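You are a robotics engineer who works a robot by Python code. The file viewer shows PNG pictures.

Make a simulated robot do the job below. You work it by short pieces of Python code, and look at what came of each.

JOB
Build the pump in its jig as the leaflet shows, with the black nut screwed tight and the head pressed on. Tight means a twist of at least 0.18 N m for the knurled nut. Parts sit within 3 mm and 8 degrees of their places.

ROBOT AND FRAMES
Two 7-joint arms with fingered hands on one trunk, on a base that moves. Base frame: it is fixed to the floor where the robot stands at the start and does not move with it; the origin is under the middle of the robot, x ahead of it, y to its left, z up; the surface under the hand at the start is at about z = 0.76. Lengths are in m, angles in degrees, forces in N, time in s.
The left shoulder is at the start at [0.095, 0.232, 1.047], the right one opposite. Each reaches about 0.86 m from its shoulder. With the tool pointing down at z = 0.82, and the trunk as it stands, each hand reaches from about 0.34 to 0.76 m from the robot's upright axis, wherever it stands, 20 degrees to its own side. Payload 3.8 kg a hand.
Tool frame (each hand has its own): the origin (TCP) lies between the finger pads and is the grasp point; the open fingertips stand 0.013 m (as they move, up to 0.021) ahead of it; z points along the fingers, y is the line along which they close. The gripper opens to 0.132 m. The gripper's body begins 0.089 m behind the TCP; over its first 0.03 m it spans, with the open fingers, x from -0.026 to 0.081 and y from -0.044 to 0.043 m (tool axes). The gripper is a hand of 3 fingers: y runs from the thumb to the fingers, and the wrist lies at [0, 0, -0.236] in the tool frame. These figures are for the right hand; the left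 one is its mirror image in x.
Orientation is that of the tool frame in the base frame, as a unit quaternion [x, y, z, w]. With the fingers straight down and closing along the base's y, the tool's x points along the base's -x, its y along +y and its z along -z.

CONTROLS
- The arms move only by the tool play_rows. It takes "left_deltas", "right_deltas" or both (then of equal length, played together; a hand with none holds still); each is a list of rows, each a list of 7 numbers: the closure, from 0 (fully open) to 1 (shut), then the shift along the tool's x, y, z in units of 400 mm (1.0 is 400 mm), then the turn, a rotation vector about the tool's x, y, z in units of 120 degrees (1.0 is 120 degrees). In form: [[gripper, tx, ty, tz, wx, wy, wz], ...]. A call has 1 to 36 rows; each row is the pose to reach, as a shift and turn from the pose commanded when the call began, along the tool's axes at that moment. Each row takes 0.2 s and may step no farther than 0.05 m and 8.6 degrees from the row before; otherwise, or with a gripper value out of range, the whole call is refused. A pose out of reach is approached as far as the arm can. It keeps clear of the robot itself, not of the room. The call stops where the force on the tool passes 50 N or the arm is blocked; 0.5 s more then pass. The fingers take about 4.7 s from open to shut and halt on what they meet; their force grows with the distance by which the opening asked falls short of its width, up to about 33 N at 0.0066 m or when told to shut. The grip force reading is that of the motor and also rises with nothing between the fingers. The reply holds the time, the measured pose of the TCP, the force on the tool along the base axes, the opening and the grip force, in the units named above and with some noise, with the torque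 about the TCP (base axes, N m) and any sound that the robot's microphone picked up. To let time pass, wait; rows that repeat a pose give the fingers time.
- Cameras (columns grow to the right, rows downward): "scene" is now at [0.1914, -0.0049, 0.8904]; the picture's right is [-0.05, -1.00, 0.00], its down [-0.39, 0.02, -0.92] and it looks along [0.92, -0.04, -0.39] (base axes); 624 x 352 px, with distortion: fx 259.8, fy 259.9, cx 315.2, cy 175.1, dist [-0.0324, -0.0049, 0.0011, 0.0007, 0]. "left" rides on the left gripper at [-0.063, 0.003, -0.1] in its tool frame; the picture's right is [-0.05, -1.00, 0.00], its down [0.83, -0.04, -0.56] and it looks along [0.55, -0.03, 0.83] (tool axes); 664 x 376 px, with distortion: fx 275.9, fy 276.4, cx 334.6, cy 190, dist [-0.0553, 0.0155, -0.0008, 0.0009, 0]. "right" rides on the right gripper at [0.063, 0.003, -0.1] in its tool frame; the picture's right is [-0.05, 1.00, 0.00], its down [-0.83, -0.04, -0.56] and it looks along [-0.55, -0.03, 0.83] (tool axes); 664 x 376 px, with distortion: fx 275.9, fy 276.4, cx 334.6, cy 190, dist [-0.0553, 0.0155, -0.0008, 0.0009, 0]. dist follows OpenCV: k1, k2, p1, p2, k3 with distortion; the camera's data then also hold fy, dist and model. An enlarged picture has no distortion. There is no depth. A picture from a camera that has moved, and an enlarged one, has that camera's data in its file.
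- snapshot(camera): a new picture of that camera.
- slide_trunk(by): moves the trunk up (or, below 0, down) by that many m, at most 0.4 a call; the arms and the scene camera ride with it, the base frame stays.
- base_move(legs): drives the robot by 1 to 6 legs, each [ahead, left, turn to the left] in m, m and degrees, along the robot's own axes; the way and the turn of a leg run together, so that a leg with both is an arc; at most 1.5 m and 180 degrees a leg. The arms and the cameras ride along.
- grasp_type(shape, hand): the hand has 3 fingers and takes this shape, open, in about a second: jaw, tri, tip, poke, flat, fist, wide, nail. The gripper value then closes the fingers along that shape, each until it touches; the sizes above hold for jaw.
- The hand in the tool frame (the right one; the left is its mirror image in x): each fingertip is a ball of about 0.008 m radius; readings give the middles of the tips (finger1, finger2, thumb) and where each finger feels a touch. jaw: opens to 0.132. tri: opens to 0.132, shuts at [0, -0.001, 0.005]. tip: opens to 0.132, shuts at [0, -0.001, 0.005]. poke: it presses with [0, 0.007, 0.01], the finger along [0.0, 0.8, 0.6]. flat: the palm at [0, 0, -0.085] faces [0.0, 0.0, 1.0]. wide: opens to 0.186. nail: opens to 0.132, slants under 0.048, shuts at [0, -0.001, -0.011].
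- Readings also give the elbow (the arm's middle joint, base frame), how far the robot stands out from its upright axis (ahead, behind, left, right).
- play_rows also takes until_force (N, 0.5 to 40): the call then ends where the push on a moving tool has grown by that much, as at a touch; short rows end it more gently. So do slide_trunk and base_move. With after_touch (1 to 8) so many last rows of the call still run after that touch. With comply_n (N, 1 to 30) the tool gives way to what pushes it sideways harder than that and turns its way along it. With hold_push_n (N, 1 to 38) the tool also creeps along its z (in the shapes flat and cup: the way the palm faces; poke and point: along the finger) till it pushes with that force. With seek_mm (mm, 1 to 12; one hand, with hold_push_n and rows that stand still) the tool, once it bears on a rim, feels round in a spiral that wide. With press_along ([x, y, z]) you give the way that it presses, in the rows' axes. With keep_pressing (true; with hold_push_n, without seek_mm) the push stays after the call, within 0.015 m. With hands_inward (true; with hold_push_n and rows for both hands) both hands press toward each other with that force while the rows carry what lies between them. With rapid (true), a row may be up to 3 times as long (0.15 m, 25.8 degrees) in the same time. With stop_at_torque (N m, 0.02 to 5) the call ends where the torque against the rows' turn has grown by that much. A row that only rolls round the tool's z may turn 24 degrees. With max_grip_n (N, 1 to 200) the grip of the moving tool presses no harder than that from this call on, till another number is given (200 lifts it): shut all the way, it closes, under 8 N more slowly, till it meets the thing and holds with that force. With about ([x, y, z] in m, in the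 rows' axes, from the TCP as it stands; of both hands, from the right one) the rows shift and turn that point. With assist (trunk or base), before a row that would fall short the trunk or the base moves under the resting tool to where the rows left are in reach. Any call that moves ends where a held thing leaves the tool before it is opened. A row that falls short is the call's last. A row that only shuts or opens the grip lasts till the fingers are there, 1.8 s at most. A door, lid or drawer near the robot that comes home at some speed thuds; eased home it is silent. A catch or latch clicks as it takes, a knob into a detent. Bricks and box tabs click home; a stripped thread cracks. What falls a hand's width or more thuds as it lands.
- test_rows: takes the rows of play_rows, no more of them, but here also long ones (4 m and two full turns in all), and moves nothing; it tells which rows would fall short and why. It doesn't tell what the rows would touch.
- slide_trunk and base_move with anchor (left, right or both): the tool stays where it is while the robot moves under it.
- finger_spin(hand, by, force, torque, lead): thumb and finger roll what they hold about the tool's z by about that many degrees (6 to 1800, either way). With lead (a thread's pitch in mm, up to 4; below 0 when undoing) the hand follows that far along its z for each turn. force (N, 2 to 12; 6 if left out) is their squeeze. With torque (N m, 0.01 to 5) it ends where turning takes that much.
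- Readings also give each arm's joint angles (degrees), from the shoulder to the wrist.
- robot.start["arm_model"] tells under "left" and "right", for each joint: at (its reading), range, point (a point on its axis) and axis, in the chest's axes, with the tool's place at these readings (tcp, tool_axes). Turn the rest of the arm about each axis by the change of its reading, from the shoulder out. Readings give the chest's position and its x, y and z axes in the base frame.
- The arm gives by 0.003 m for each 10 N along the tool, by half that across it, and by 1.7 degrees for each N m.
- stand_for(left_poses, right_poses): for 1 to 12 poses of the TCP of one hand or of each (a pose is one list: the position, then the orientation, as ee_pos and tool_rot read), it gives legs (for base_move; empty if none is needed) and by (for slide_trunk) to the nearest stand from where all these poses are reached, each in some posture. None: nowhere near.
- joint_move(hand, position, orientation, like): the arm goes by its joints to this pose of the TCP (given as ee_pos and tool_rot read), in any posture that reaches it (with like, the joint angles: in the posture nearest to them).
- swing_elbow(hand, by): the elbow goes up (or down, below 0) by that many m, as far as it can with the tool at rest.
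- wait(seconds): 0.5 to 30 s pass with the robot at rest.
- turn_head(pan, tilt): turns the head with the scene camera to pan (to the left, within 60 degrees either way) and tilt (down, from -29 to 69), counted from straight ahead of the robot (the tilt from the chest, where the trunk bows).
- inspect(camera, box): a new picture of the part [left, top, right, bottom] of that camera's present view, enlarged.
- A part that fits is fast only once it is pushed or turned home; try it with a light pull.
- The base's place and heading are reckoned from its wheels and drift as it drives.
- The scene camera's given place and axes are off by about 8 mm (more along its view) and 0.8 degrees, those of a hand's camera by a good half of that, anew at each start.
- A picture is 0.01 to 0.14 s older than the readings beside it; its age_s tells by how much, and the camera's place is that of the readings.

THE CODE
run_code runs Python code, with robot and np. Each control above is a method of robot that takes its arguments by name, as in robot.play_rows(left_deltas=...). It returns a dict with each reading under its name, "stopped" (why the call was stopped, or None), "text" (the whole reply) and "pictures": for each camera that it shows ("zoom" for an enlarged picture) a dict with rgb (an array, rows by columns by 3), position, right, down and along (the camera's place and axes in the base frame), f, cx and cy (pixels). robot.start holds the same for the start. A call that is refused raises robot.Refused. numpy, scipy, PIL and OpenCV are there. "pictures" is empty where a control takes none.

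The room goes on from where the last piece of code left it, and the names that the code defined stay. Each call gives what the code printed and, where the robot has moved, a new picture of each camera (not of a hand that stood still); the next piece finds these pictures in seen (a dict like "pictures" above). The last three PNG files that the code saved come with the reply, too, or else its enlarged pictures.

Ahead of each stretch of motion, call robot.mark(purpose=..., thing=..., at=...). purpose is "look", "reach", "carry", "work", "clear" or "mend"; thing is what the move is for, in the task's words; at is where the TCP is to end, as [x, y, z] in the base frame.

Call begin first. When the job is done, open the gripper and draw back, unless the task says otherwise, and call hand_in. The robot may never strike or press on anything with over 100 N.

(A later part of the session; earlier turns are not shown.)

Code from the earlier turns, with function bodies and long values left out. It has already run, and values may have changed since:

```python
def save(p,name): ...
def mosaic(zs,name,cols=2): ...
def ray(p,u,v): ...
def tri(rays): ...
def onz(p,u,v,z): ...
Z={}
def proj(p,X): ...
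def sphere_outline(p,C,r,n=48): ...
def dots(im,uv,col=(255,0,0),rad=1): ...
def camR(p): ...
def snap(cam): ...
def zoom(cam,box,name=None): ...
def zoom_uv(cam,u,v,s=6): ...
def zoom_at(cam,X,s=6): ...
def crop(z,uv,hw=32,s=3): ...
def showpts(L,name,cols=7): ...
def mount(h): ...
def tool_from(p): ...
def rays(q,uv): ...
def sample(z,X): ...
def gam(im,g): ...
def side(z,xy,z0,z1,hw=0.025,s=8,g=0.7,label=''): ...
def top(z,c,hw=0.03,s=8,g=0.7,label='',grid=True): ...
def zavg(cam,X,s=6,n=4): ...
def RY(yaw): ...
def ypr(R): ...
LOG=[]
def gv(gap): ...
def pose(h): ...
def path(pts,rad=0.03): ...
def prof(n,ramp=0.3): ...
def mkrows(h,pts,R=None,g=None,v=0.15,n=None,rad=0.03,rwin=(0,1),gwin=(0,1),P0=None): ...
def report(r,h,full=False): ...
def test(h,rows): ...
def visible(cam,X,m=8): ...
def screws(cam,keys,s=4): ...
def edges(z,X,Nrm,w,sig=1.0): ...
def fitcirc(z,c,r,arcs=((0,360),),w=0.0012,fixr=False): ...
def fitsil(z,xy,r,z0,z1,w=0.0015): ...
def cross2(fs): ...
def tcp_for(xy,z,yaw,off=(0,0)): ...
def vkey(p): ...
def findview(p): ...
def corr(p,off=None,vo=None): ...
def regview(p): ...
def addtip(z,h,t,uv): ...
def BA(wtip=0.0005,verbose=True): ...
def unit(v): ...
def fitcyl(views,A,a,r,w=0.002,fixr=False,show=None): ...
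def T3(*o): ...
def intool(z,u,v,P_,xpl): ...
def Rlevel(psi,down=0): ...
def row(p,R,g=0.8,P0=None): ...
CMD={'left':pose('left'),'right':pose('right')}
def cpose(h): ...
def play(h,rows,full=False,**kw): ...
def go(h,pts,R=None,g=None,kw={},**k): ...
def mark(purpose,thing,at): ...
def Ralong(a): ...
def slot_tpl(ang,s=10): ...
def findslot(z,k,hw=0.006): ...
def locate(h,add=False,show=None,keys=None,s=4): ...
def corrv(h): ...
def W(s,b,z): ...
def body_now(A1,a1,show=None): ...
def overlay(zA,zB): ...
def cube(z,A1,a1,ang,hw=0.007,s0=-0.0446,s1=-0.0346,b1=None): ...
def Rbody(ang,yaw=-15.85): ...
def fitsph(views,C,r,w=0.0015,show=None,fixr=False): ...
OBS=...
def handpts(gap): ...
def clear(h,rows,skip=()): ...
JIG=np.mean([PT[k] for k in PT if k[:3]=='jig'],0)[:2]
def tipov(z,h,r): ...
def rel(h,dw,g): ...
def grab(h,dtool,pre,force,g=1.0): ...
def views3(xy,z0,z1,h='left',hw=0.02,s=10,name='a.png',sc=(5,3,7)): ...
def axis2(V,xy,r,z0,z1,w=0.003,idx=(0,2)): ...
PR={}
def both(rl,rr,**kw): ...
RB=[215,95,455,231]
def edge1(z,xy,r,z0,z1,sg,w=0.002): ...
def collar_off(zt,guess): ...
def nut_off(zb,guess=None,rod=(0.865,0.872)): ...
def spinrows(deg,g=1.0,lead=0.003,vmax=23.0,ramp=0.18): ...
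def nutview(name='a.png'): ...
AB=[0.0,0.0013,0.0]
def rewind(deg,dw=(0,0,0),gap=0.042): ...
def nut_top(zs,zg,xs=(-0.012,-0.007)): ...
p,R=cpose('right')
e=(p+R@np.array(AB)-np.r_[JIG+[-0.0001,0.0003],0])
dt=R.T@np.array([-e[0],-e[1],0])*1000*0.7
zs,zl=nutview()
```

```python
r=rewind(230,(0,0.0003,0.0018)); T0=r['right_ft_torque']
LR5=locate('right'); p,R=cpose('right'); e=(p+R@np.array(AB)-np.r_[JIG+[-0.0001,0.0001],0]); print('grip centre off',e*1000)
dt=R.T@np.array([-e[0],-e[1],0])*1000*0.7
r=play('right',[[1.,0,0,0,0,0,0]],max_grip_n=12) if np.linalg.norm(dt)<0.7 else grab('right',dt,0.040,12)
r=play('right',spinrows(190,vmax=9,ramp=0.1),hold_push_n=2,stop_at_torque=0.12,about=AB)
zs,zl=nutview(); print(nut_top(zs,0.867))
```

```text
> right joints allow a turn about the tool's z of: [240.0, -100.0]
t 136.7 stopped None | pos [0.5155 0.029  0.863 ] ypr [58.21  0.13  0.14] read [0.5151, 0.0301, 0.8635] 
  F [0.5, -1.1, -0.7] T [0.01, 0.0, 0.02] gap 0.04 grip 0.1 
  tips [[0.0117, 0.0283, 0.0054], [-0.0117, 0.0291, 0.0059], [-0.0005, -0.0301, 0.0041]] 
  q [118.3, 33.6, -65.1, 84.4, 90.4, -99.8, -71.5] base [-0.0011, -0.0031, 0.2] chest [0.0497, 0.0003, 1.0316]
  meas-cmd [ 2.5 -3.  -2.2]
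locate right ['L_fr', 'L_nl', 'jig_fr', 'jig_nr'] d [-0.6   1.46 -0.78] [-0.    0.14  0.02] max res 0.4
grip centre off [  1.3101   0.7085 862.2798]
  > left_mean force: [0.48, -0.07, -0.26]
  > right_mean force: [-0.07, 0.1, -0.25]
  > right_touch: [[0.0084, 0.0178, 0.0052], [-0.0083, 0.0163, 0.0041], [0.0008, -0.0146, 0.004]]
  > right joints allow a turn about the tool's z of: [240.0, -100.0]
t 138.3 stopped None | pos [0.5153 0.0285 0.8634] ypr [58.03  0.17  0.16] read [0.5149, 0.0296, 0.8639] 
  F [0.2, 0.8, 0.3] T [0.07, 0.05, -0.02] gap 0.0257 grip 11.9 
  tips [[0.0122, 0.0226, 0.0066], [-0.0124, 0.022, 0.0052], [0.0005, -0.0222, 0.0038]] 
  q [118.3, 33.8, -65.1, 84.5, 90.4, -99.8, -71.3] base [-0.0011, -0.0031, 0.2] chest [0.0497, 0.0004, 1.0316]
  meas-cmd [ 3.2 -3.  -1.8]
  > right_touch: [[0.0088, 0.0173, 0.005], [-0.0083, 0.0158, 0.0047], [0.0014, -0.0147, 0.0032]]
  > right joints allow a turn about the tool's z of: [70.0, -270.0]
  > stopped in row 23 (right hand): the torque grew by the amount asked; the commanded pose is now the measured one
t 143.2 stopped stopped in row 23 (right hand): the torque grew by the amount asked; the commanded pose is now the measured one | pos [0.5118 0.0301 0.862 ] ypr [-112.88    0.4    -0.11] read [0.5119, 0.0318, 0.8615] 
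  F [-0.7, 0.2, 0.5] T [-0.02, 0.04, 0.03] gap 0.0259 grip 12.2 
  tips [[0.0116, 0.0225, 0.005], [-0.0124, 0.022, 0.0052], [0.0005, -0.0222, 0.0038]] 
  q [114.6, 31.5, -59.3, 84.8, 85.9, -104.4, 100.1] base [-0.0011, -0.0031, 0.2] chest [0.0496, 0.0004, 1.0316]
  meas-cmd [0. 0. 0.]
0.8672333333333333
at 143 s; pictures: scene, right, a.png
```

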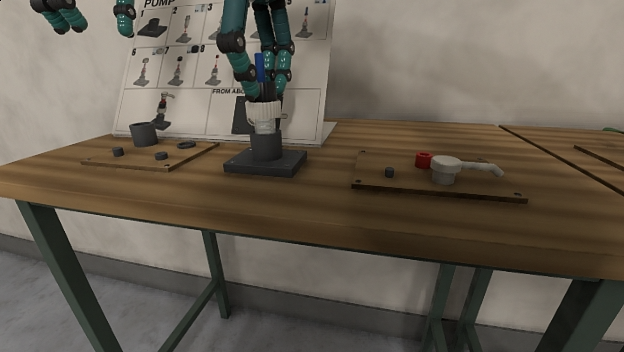

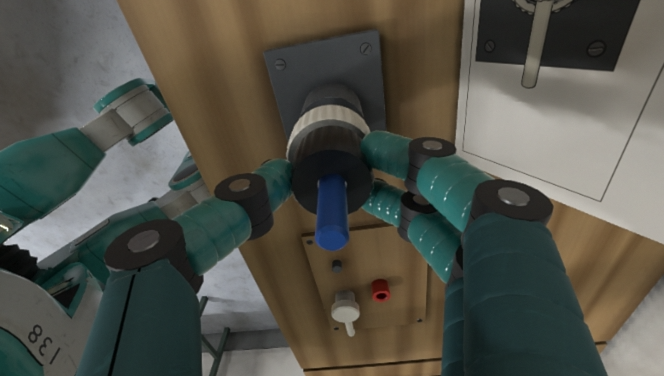

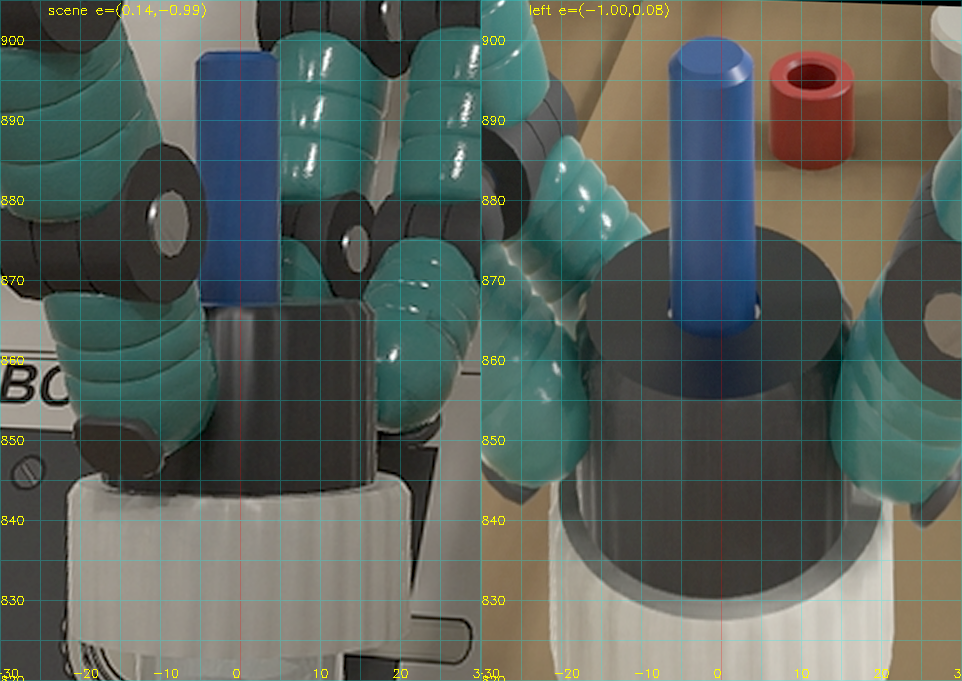

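```python
zh6=zoom('right',RB)
def tighten(deg,n=3,**kw):
    rows=[[1.,0,0,0,0,0,deg*(i+1)/n/120] for i in range(n)]
    return play('right',rows,about=AB,**kw)
r=tighten(3,max_grip_n=16,stop_at_torque=0.3)
zh7=zoom('right',RB); mosaic([overlay(zh6,zh7)],'b.png',1)
```

```text
> right_touch: [[0.008, 0.0166, 0.0053], [-0.0088, 0.0158, 0.0053], [-0.0002, -0.0155, 0.0043]]
  > right joints allow a turn about the tool's z of: [70.0, -270.0]
t 144.1 stopped None | pos [0.5129 0.0306 0.8615] ypr [-115.86    0.18   -0.05] read [0.5129, 0.0318, 0.8611] 
  F [-0.6, -0.1, 0.7] T [-0.01, 0.0, 0.12] gap 0.0256 grip 16.1 
  tips [[0.0126, 0.0199, 0.0056], [-0.0124, 0.022, 0.0052], [0.0, -0.0222, 0.0037]] 
  q [116.8, 32.6, -63.1, 84.6, 88.6, -101.5, 103.1] base [-0.0011, -0.0031, 0.2] chest [0.0495, 0.0003, 1.0318]
  meas-cmd [ 1.1  0.5 -0.5]
at 144 s; pictures: scene, b.png
```

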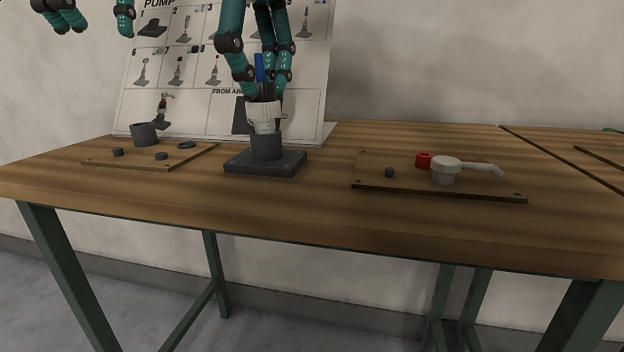

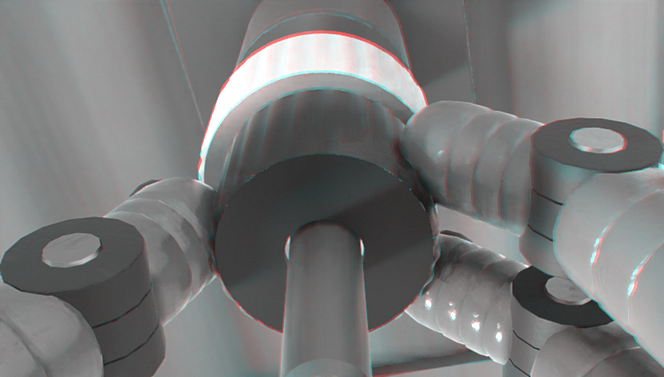

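```python
r=tighten(5,n=4,stop_at_torque=0.25)
zh8=zoom('right',RB); mosaic([overlay(zh7,zh8)],'b.png',1)
```

```text
> right_touch: [[0.0082, 0.0161, 0.0048], [-0.009, 0.0154, 0.0059], [-0.0008, -0.0153, 0.0041]]
  > right joints allow a turn about the tool's z of: [60.0, -280.0]
t 145.3 stopped None | pos [0.5122 0.0311 0.8619] ypr [-120.48    0.24   -0.13] read [0.5129, 0.032, 0.861] 
  F [0.2, 0.5, 2.3] T [0.02, 0.01, 0.22] gap 0.0253 grip 15.9 
  tips [[0.0126, 0.0199, 0.0056], [-0.0124, 0.022, 0.0052], [0.0, -0.0222, 0.0037]] 
  q [116.7, 32.6, -62.9, 84.8, 88.4, -101.6, 107.8] base [-0.0011, -0.0031, 0.2] chest [0.0496, 0.0004, 1.0318]
  meas-cmd [ 0.4  1.  -0.1]
at 145 s; pictures: scene, right, b.png
```

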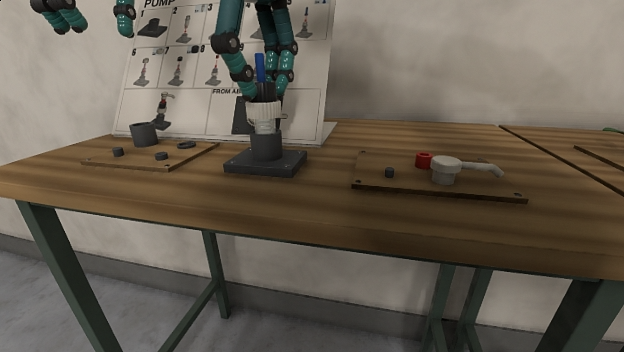

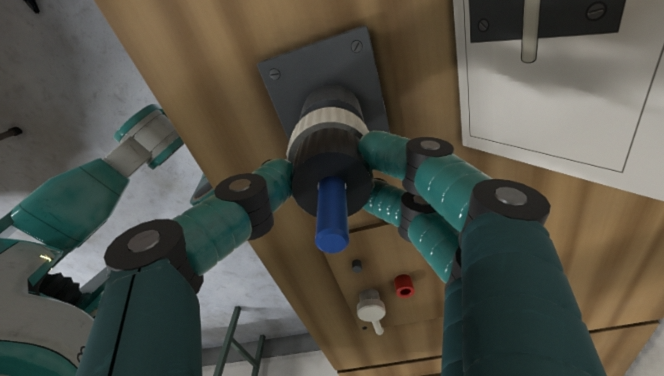

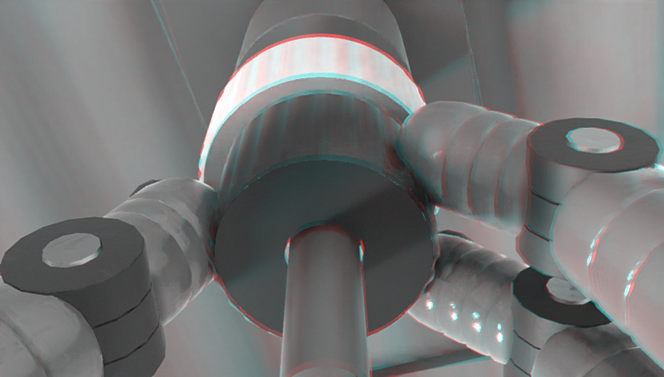

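```python
r=tighten(2.5,n=2,stop_at_torque=0.15)
print([l[1]['right_ft_torque'][2] for l in LOG[:40]], np.mean([l[1]['right_ft_torque'][2] for l in LOG[:40]]),np.std([l[1]['right_ft_torque'][2] for l in LOG[:40]]))
```

```text
> right_touch: [[0.008, 0.016, 0.0052], [-0.0094, 0.0159, 0.0048], [0.0, -0.0145, 0.004]]
  > right joints allow a turn about the tool's z of: [60.0, -280.0]
t 145.9 stopped None | pos [0.513  0.0324 0.8616] ypr [-123.15   -0.     -0.03] read [0.5128, 0.0321, 0.861] 
  F [0.5, 0.1, 2.1] T [-0.03, -0.04, 0.27] gap 0.0253 grip 16.1 
  tips [[0.0117, 0.0198, 0.0052], [-0.0124, 0.022, 0.0052], [0.0, -0.0222, 0.0037]] 
  q [116.7, 32.6, -62.8, 84.9, 88.2, -101.6, 110.5] base [-0.0011, -0.0031, 0.2] chest [0.0496, 0.0005, 1.0318]
  meas-cmd [ 1.2  2.3 -0.4]
[-0.02, -0.03, 0.02, 0.0, -0.02, 0.0, -0.01, -0.03, -0.01, -0.02, -0.02, -0.02, 0.02, -0.01, 0.04, 0.0, 0.0, 0.04, 0.02, -0.02, -0.01, -0.01, -0.04, 0.01, -0.04, 0.01, -0.02, 0.04, -0.01, 0.06, -0.04, -0.03, 0.01, 0.0, 0.01, 0.01, 0.0, 0.02, -0.02, -0.01] -0.0032500000000000003 0.023171911876234987
at 146 s; pictures: scene
```

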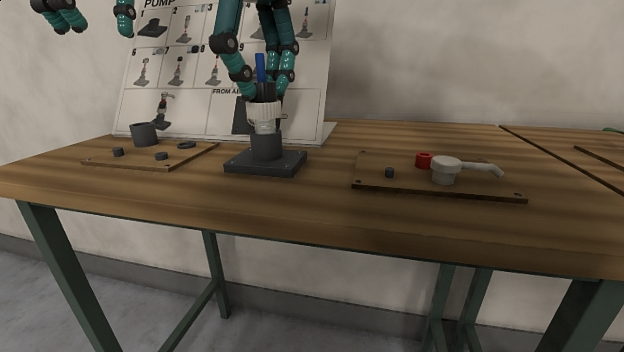

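```python
mark('clear','black nut',CMD['right'][0])
r=play('right',[[gv(0.044),0,0,0,0,0,0]])
zs,zl=nutview('b.png')
OBS['pump']=(JIG,0.0175,0.867)
T=tcp_for(PR['red'],0.7850,-20,(0,0.0020)); c=CMD['right'][0]
rows=mkrows('right',[[c[0],c[1],0.938],[T[0],T[1],0.90],T],RY(-20),gv(0.030),n=22,rad=[0.022,0.06],rwin=(0.06,0.88),gwin=(0.45,0.75),P0=CMD['right'])
t=robot.test_rows(right_deltas=rows)['text']; print(len(rows),t)
if clear('right',rows)>0.0015 and t.startswith('every'):
    mark('reach','red sleeve',T)
    r=play('right',rows); LR6=locate('right'); p,R=cpose('right')
    zh=zoom('right',RB); zs=zoom_at('scene',np.r_[PR['red'],0.785],5)
    cc=fitcirc(zh,np.r_[PR['red'],0.7823],0.0095,arcs=((-100,60),)); print(p,cc,'in tool',R.T@(cc[0]-p)*1000)
    mosaic([tipov(zs,'right',r),tipov(zh,'right',r),side(zs,PR['red'],0.76,0.80,hw=0.04)],'a.png')
```

```text
> left_mean force: [-0.18, 0.17, 0.3]
  > right_mean force: [-0.08, 0.45, 0.95]
  > right joints allow a turn about the tool's z of: [60.0, -280.0]
t 147.1 stopped None | pos [0.513  0.0309 0.861 ] ypr [-123.42    0.04   -0.12] read [0.5134, 0.0315, 0.8594] 
  F [-0.1, 0.4, 0.2] T [-0.01, -0.02, 0.01] gap 0.0431 grip 0.0 
  tips [[0.0121, 0.0303, 0.006], [-0.0116, 0.0296, 0.0054], [-0.0006, -0.0303, 0.0035]] 
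  q [116.6, 32.6, -62.9, 84.9, 88.2, -101.6, 110.8] base [-0.0011, -0.0031, 0.2] chest [0.0497, 0.0004, 1.0318]
  meas-cmd [ 1.2  0.8 -1. ]
22 every row is in reach
right fingertips at the last pose, as now bent (base frame): [[0.476, -0.133, 0.779], [0.499, -0.141, 0.779], [0.467, -0.194, 0.78]]
clearance {'pump': (5, 2), 'rod': (17, 2), 'collar': (8, 0), 'red': (6, 20), 'head': (16, 21), 'spout0': (24, 21), 'spout1': (26, 21), 'peg': (19, 21), 'spout2': (30, 21), 'spout3': (35, 21)}
  > right joints allow a turn about the tool's z of: [170.0, -170.0]
t 151.7 stopped None | pos [ 0.4768 -0.164   0.7836] ypr [-20.2    0.01   0.05] read [0.477, -0.1652, 0.7826] 
  F [0.2, 0.0, -0.2] T [0.01, 0.01, 0.02] gap 0.03 grip 0.1 
  tips [[0.0127, 0.0231, 0.006], [-0.0125, 0.0233, 0.0049], [0.0001, -0.0242, 0.0041]] 
  q [101.1, 66.5, -66.4, 114.0, 88.1, -89.3, 0.8] base [-0.0011, -0.0031, 0.2] chest [0.0497, 0.0005, 1.0326]
  meas-cmd [ 0.7  2.7 -1.4]
locate right ['R_nr'] d [-0.65  0.04  0.08] [-0.    0.01 -0.02] max res 0.0
[ 0.4762 -0.164   0.7836] (array([ 0.479 , -0.1662,  0.7823]), 0.00761, 0.09) in tool [-3.4268 -1.0456  1.3469]
at 152 s; pictures: scene, right, b.png, a.png
```

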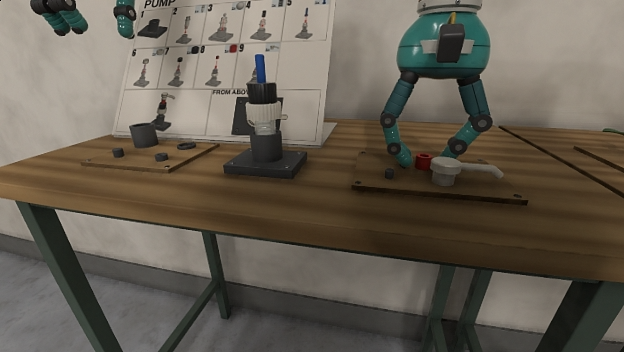

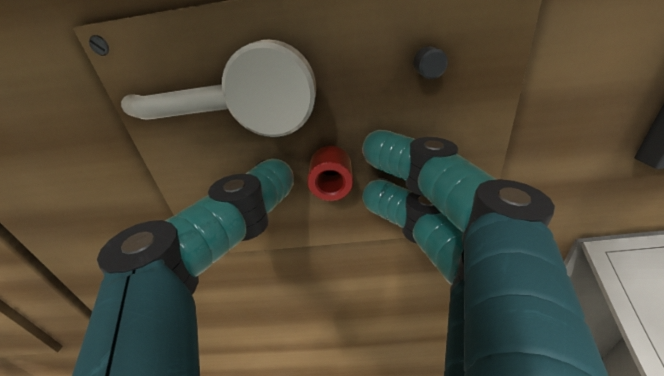

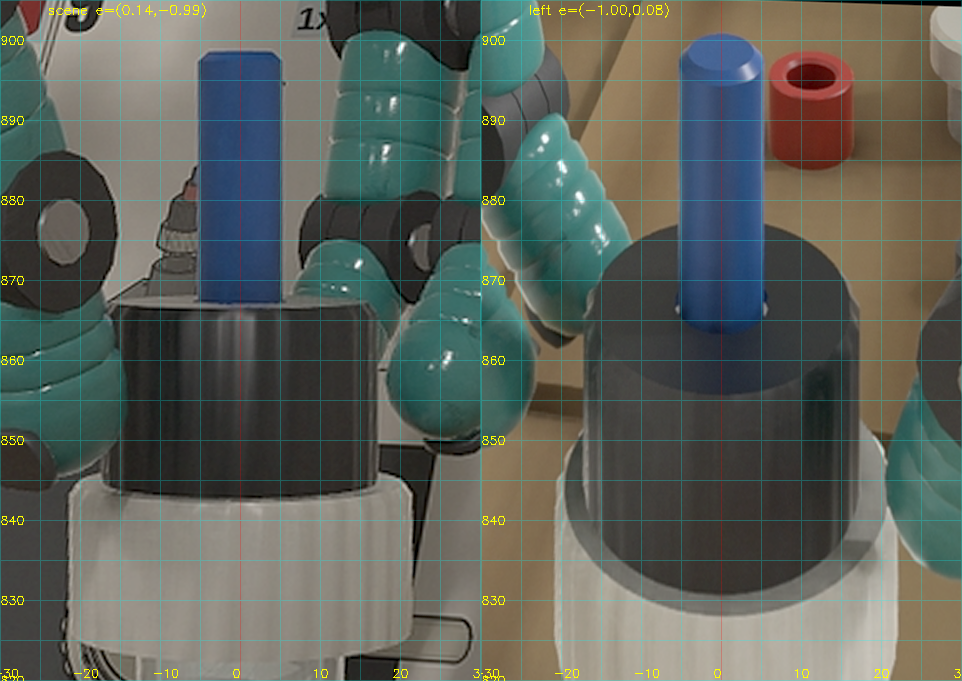

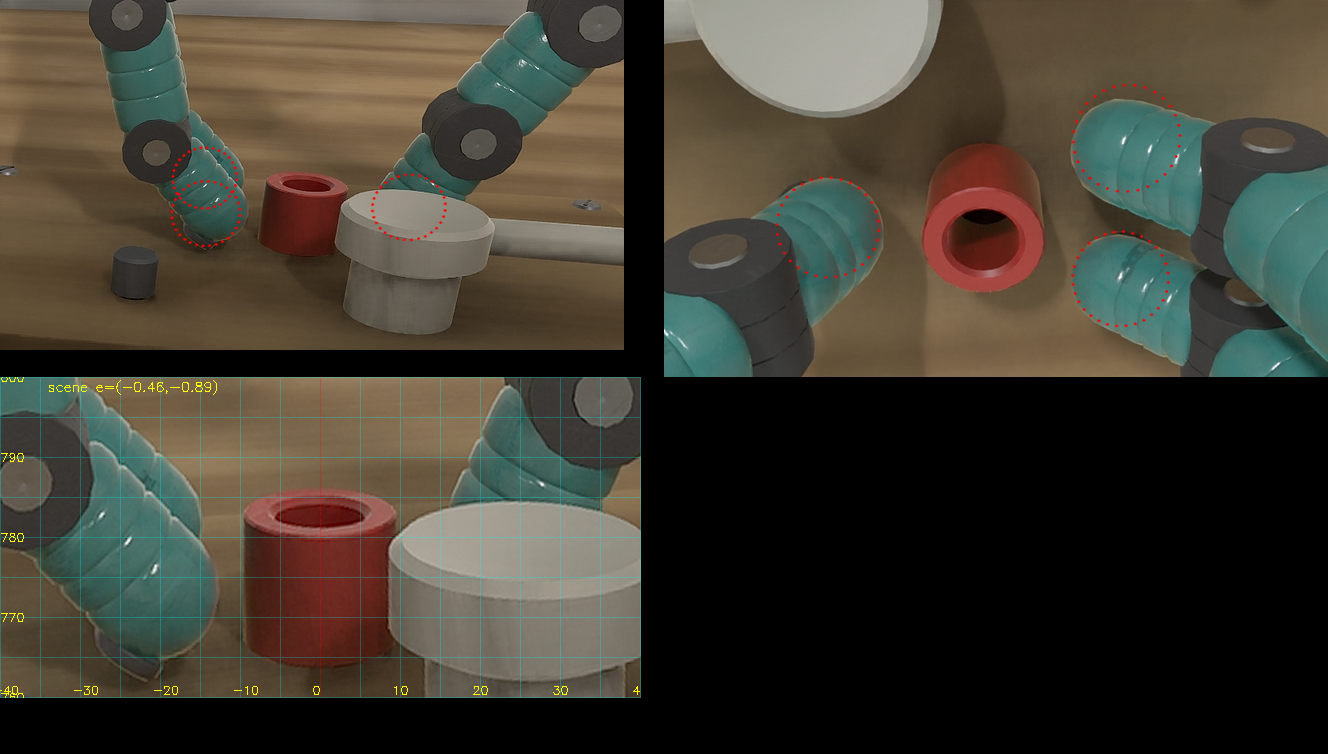

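```python
def tool_pt(z,h,u,v,ztool):
    p,R=cpose(h); o,d=ray(corr(z),u,v); o=R.T@(o-p); d=R.T@d; return (o+d*(ztool-o[2])/d[2])*1000
for zt in (-0.001,0,0.001): print(tool_pt(zh,'right',319,240,zt), 'dia',np.linalg.norm(tool_pt(zh,'right',259,240,zt)-tool_pt(zh,'right',380,240,zt)))
zH=zoom('right',[90,10,370,168]); zl=zoom_at('left',np.r_[PR['red'],0.785],8)
mosaic([top(zH,np.r_[PR['head']+[-0.005,-0.02],0.786],hw=0.045,s=7),top(Z['r_R'],np.r_[PR['head']+[-0.005,-0.02],0.786],hw=0.045,s=7)],'a.png')
zs2=zoom_at('scene',np.r_[PR['head']+[-0.005,-0.02],0.785],5)
sa=np.array([-0.273,-0.962,0])
As,as_,rs=fitcyl([(zH,-0.01,0.008),(Z['r_R'],-0.01,0.008),(zs2,-0.01,0.008)],np.r_[PR['head'],0.786]+0.03*sa,sa,0.004,show='b.png')
print(np.degrees(np.arctan2(as_[1],as_[0])))
```

```text
[-0.243   0.7763 -1.    ] dia 18.72724441797774
[-0.8607  0.7343  0.    ] dia 18.91648963169011
[-1.4783  0.6922  1.    ] dia 19.105734845402473
cyl [ 0.4254 -0.197   0.7866] [-0.2728 -0.962  -0.0142] r 0.00405 med res 0.028
-105.8351750113673
at 152 s; pictures: a.png, b.png
```

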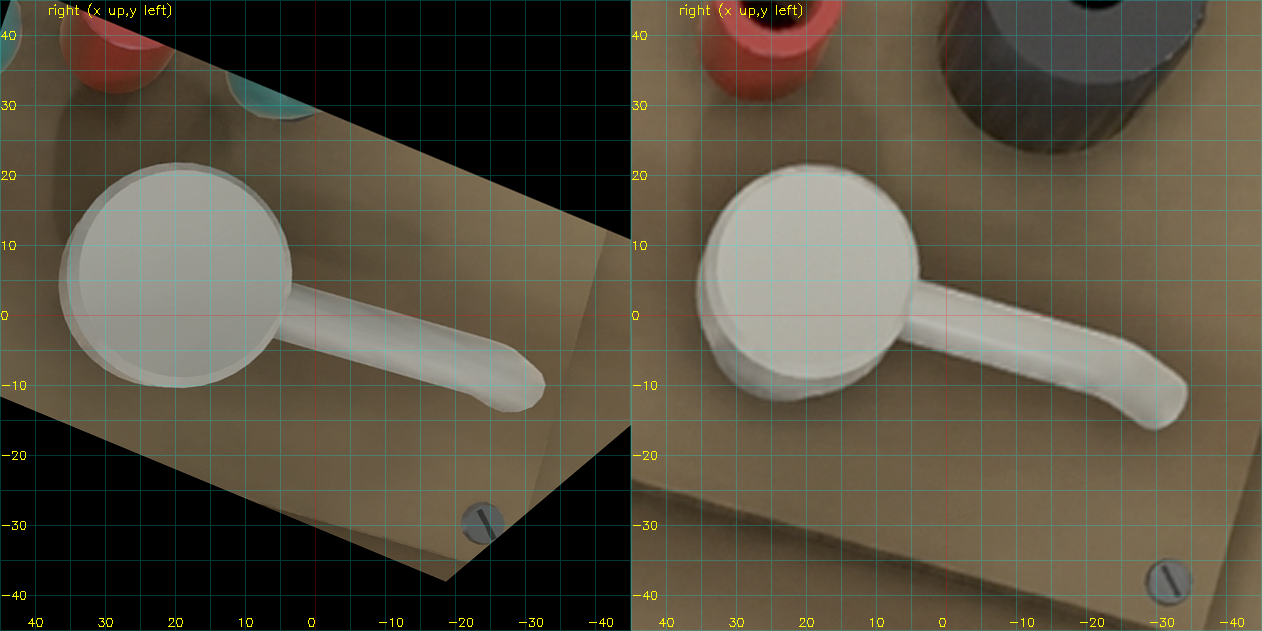

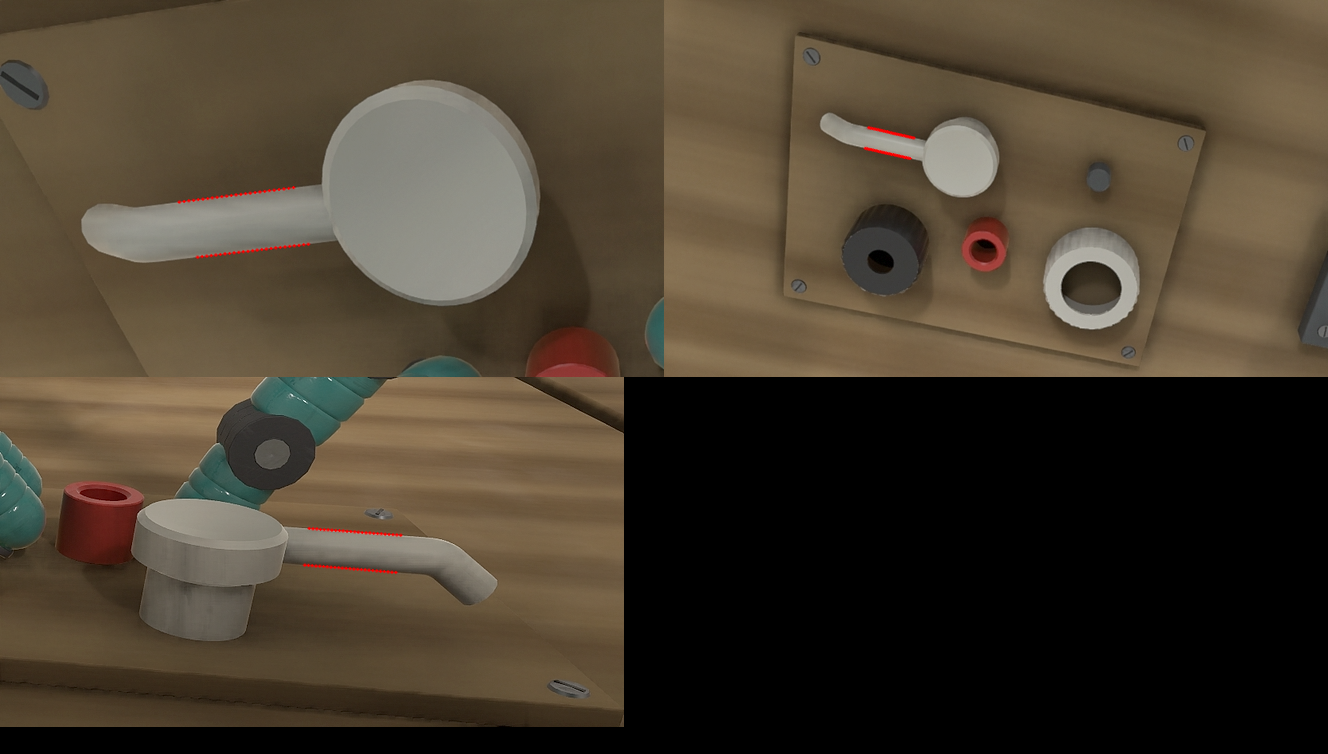

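```python
r=grab('right',(-0.6,-0.8,0),0.026,2.5)
zh=zoom('right',RB)
mark('carry','red sleeve',np.r_[JIG,0.883])
r=go('right',[CMD['right'][0]+[0,0,0.010]],n=4)
zh2=zoom('right',RB); zs=zoom_at('scene',np.r_[PR['red'],0.79],6)
mosaic([side(zs,PR['red'],0.765,0.81,hw=0.035,s=8),zh2,overlay(zh,zh2)],'a.png')
```

```text
> left_mean force: [-0.22, 0.22, -0.11]
  > right_mean force: [-0.22, 0.13, 0.28]
  > right_touch: [[0.0069, 0.0084, 0.0052], [-0.0064, 0.0099, 0.0049], [-0.0014, -0.0064, 0.004]]
  > right joints allow a turn about the tool's z of: [170.0, -170.0]
t 153.5 stopped None | pos [ 0.477  -0.1656  0.784 ] ypr [-20.24  -0.02   0.01] read [0.4757, -0.1651, 0.7848] 
  F [-0.2, -0.3, 0.4] T [0.02, -0.03, 0.0] gap 0.0096 grip 2.6 
  tips [[0.0121, 0.0132, 0.0047], [-0.0119, 0.0149, 0.0047], [-0.0002, -0.0142, 0.0042]] 
  q [101.1, 66.7, -66.3, 114.1, 88.3, -89.4, 0.7] base [-0.0011, -0.0031, 0.2] chest [0.0496, 0.0005, 1.0326]
  meas-cmd [ 0.6  2.1 -1. ]
  > right_touch: [[0.0071, 0.0085, 0.0052], [-0.0064, 0.01, 0.0053], [-0.0016, -0.0068, 0.005]]
  > right joints allow a turn about the tool's z of: [170.0, -170.0]
t 154.5 stopped None | pos [ 0.4763 -0.1668  0.7951] ypr [-20.17   0.12   0.01] read [0.4765, -0.1673, 0.795] 
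  F [0.3, -0.2, 0.4] T [0.01, 0.0, -0.02] gap 0.0092 grip 2.5 
  tips [[0.0121, 0.0132, 0.0047], [-0.0116, 0.015, 0.0058], [-0.0003, -0.0149, 0.005]] 
  q [102.0, 67.0, -65.6, 114.1, 89.4, -90.4, 0.6] base [-0.0011, -0.0031, 0.2] chest [0.0496, 0.0005, 1.0326]
  meas-cmd [-0.1  0.9  0.1]
at 155 s; pictures: scene, right, a.png
```

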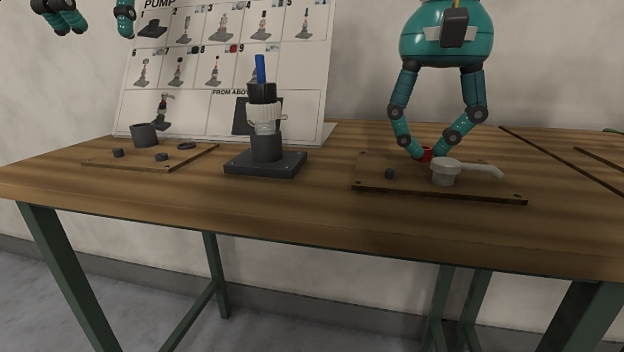

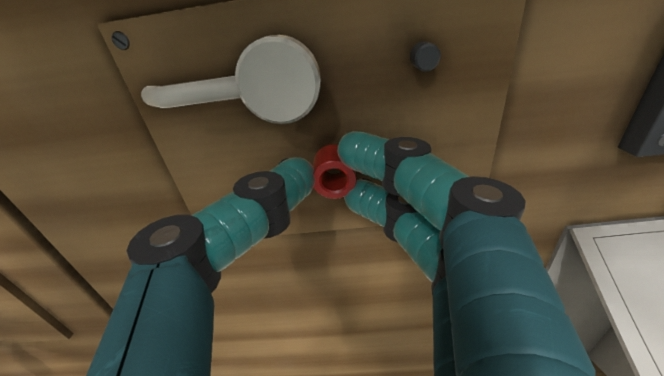

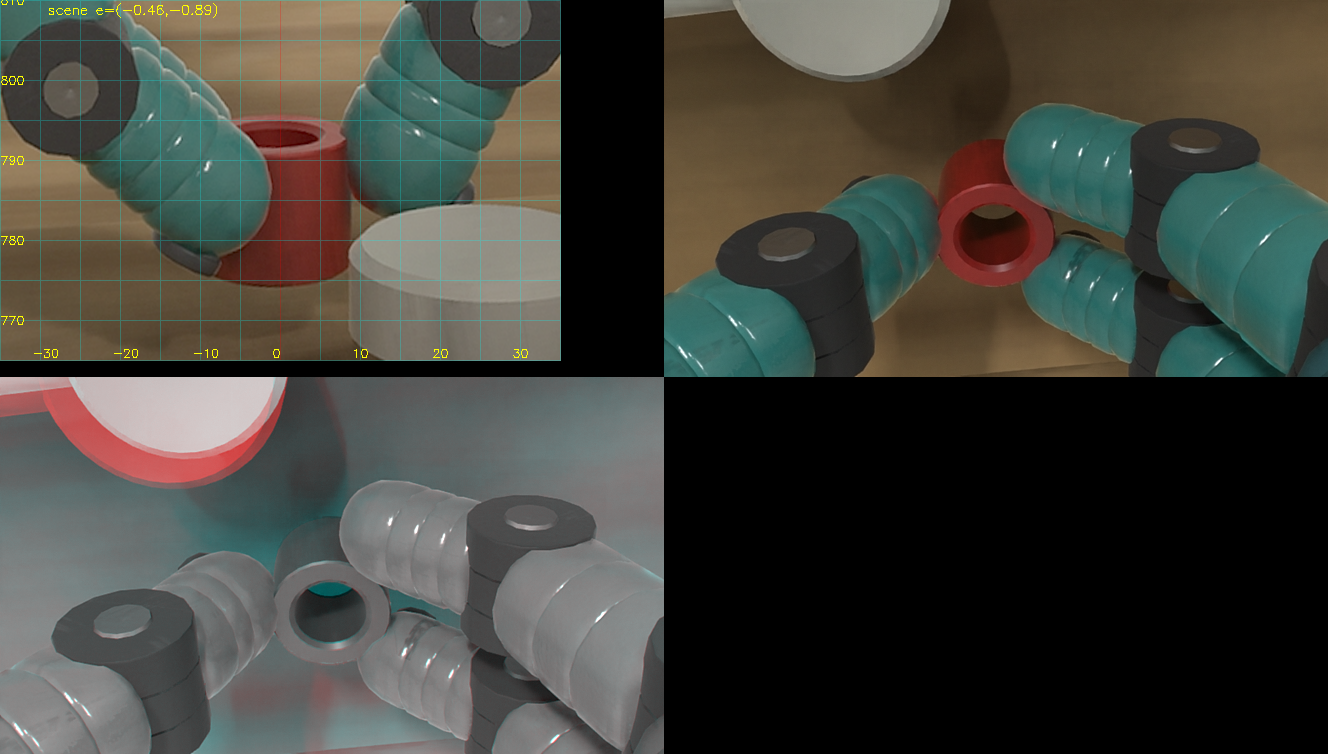

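```python
OBS.pop('red')
T=tcp_for(JIG,0.9200,-75,(-0.0008,0.0024))+[0.0003,-0.0002,0]; c=CMD['right'][0]
rows=mkrows('right',[[c[0],c[1],0.936],[T[0],T[1],0.934],T],RY(-75),n=16,rad=[0.08,0.025],rwin=(0.12,0.9),P0=CMD['right'])
t=robot.test_rows(right_deltas=rows)['text']; print(t)
LK=['L_fr','L_nr','jig_fl','jig_nl','jig_nr','jig_fr','R_nl','R_fl']
def two(z0,z1,hw=0.025,s=11,name='a.png',sc=(6,6)):
    X=np.r_[JIG,(z0+z1)/2]; zs=zoom_at('scene',X,sc[0]); zl=zoom_at('left',X,sc[1]); mosaic([side(z,JIG,z0,z1,hw=hw,s=s) for z in (zs,zl)],name); return zs,zl
if t.startswith('every'):
    r=play('right',rows); locate('left',keys=LK,s=6)
    zs,zl=two(0.875,0.93)
    zh3=zoom('right',RB); mosaic([overlay(zh2,zh3)],'b.png',1)
```

```text
every row is in reach
right fingertips at the last pose, as now bent (base frame): [[0.521, 0.046, 0.914], [0.529, 0.024, 0.913], [0.498, 0.028, 0.914]]
  > right_touch: [[0.0074, 0.0083, 0.0061], [-0.0077, 0.0092, 0.0058], [0.0, -0.0072, 0.0046]]
  > right joints allow a turn about the tool's z of: [110.0, -230.0]
t 158.2 stopped None | pos [0.5096 0.0334 0.92  ] ypr [-75.33  -0.15   0.3 ] read [0.5096, 0.0325, 0.9194] 
  F [0.1, -0.7, 0.6] T [0.02, -0.01, -0.01] gap 0.0092 grip 2.6 
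  tips [[0.0121, 0.0132, 0.0047], [-0.0116, 0.015, 0.0058], [-0.0003, -0.0149, 0.005]] 
  q [127.4, 35.6, -68.5, 82.9, 98.8, -99.8, 62.1] base [-0.0011, -0.0031, 0.2] chest [0.0494, -0.0007, 1.0314]
  meas-cmd [-0.8  3.1  0. ]
locate left ['L_fr', 'L_nr', 'jig_fl', 'jig_nl', 'jig_nr', 'R_nl', 'R_fl'] d [-0.88  1.5   0.12] [-0.05 -0.04 -0.05] max res 1.2
at 158 s; pictures: scene, right, a.png, b.png
```

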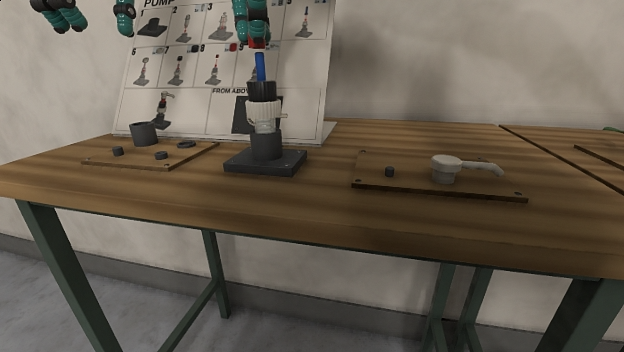

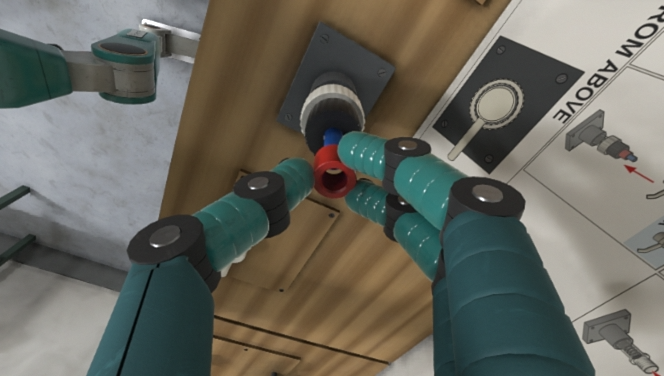

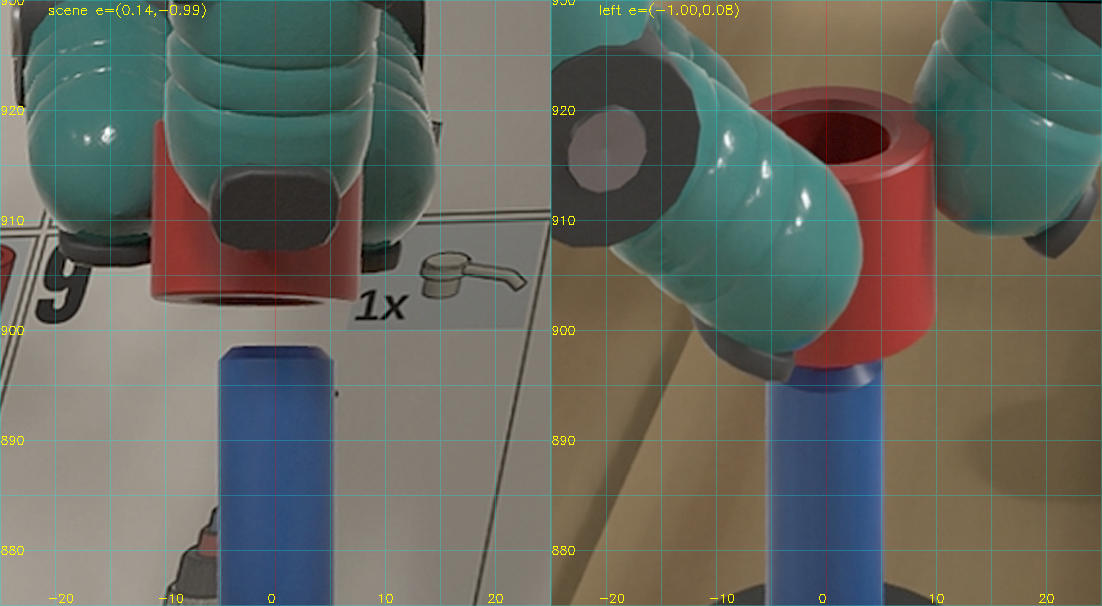

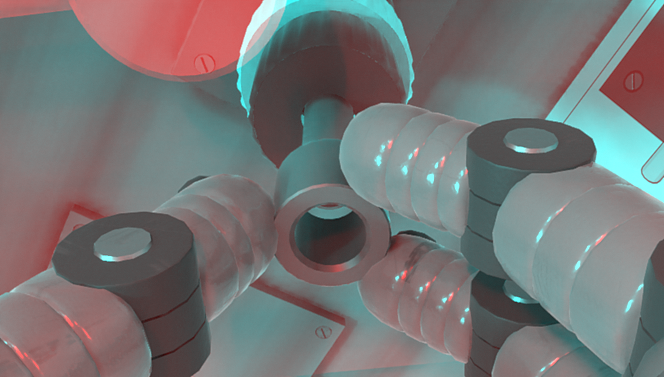

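```python
r=go('right',[CMD['right'][0]+[0.0003,-0.0014,-0.0025]],n=2)
zs,zl=two(0.875,0.93)
```

```text
> right_touch: [[0.0063, 0.008, 0.0039], [-0.0069, 0.0095, 0.0055], [-0.0005, -0.0068, 0.005]]
  > right joints allow a turn about the tool's z of: [110.0, -230.0]
t 158.9 stopped None | pos [0.5111 0.0321 0.917 ] ypr [-75.14  -0.08   0.09] read [0.5102, 0.0319, 0.9176] 
  F [0.0, 0.5, -0.9] T [-0.01, 0.01, 0.02] gap 0.0092 grip 2.2 
  tips [[0.0121, 0.0132, 0.0047], [-0.0116, 0.015, 0.0058], [-0.0003, -0.0149, 0.005]] 
  q [127.1, 35.6, -68.7, 82.9, 98.6, -99.7, 61.7] base [-0.0011, -0.0031, 0.2] chest [0.0495, -0.0006, 1.0314]
  meas-cmd [ 0.4  3.2 -0.5]
at 159 s; pictures: scene, a.png
```

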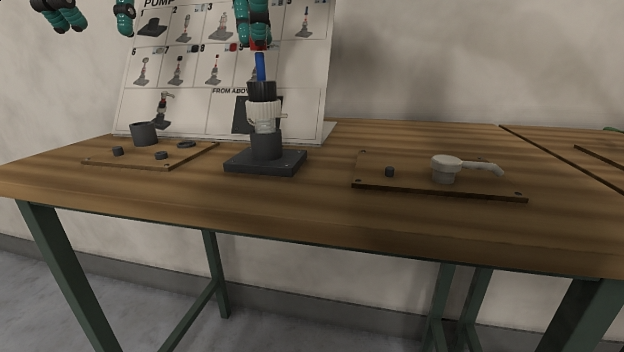

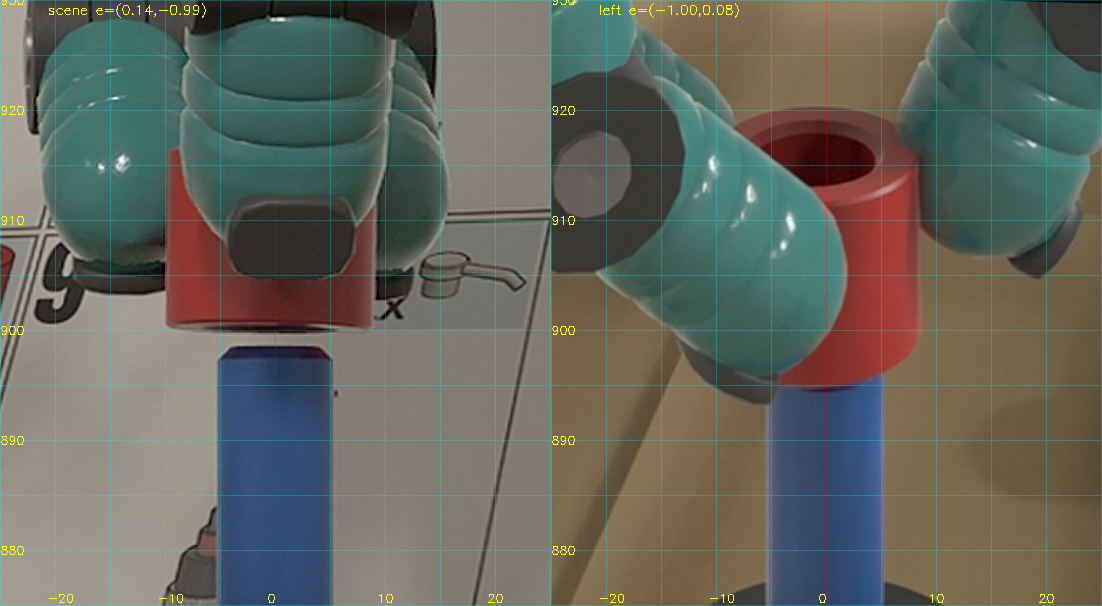

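```python
c=CMD['right'][0]
r=go('right',[c+[-0.0005,-0.0003,-0.0007],c+[-0.0005,-0.0003,-0.009]],n=5,rad=0.001,kw=dict(until_force=2.2))
zs,zl=two(0.865,0.92)
```

```text
> right_touch: [[0.0067, 0.0086, 0.0052], [-0.0069, 0.0101, 0.0052], [-0.0008, -0.0064, 0.0051]]
  > right joints allow a turn about the tool's z of: [110.0, -230.0]
t 160.2 stopped None | pos [0.5111 0.0292 0.9083] ypr [-75.11  -0.14   0.17] read [0.5115, 0.0307, 0.908] 
  F [-0.1, 1.0, 0.3] T [0.02, 0.01, -0.01] gap 0.0092 grip 2.2 
  tips [[0.0121, 0.0132, 0.0047], [-0.0116, 0.015, 0.0058], [-0.0003, -0.0149, 0.005]] 
  q [126.1, 36.0, -68.9, 83.9, 97.9, -99.0, 61.9] base [-0.0011, -0.0031, 0.2] chest [0.0494, -0.0006, 1.0314]
  meas-cmd [ 0.9  0.6 -0.2]
at 160 s; pictures: scene, right, a.png
```

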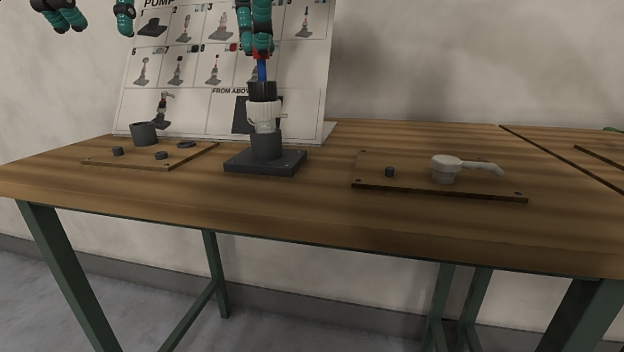

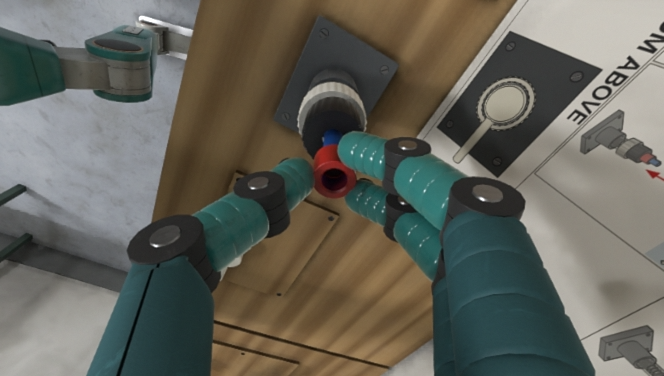

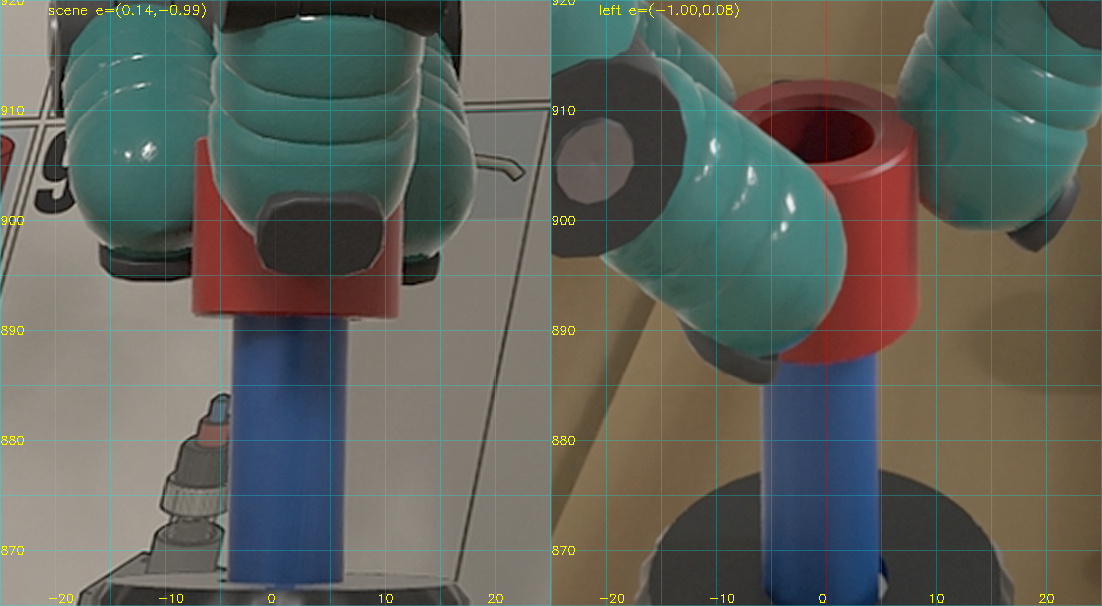

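```python
c=CMD['right'][0]
r=go('right',[c+[-0.0006,0.0012,-0.003],c+[-0.0006,0.0012,-0.024]],n=7,rad=0.002,kw=dict(until_force=2.5))
z0=zoom_at('scene',np.r_[JIG,0.88],6)
mark('clear','red sleeve',CMD['right'][0])
r=play('right',[[gv(0.030),0,0,0,0,0,0]])
zs,zl=two(0.85,0.905)
mosaic([side(z0,JIG,0.85,0.905,s=7)],'b.png',1)
```

```text
> right_touch: [[0.0074, 0.0088, 0.0043], [-0.0079, 0.0108, 0.0063], [-0.0006, -0.0072, 0.0052]]
  > right joints allow a turn about the tool's z of: [110.0, -230.0]
t 162.0 stopped None | pos [0.5101 0.0297 0.8843] ypr [-75.08  -0.12   0.2 ] read [0.5096, 0.0308, 0.8847] 
  F [-0.3, -0.4, 1.1] T [0.0, -0.03, 0.0] gap 0.0092 grip 1.6 
  tips [[0.0121, 0.0132, 0.0047], [-0.0116, 0.015, 0.0058], [-0.0003, -0.0149, 0.005]] 
  q [124.3, 35.7, -70.9, 85.2, 96.6, -96.3, 62.5] base [-0.0011, -0.0031, 0.2] chest [0.0492, 0.0003, 1.0317]
  meas-cmd [ 0.5 -0.1 -0.2]
  > left_mean force: [-0.11, 0.09, 0.02]
  > right_mean force: [-0.01, 0.06, 0.63]
  > right joints allow a turn about the tool's z of: [110.0, -230.0]
t 163.2 stopped None | pos [0.5099 0.0313 0.8826] ypr [-75.01  -0.13   0.06] read [0.5105, 0.0314, 0.8831] 
  F [0.2, -0.9, 0.4] T [0.0, 0.03, -0.01] gap 0.0279 grip 0.1 
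  tips [[0.0122, 0.0238, 0.0056], [-0.0121, 0.0233, 0.0059], [-0.0007, -0.0246, 0.0051]] 
  q [124.2, 35.7, -70.9, 85.2, 96.5, -96.2, 62.5] base [-0.0011, -0.0031, 0.2] chest [0.0492, 0.0003, 1.0317]
  meas-cmd [ 0.3  1.5 -1.9]
at 163 s; pictures: scene, right, a.png, b.png
```

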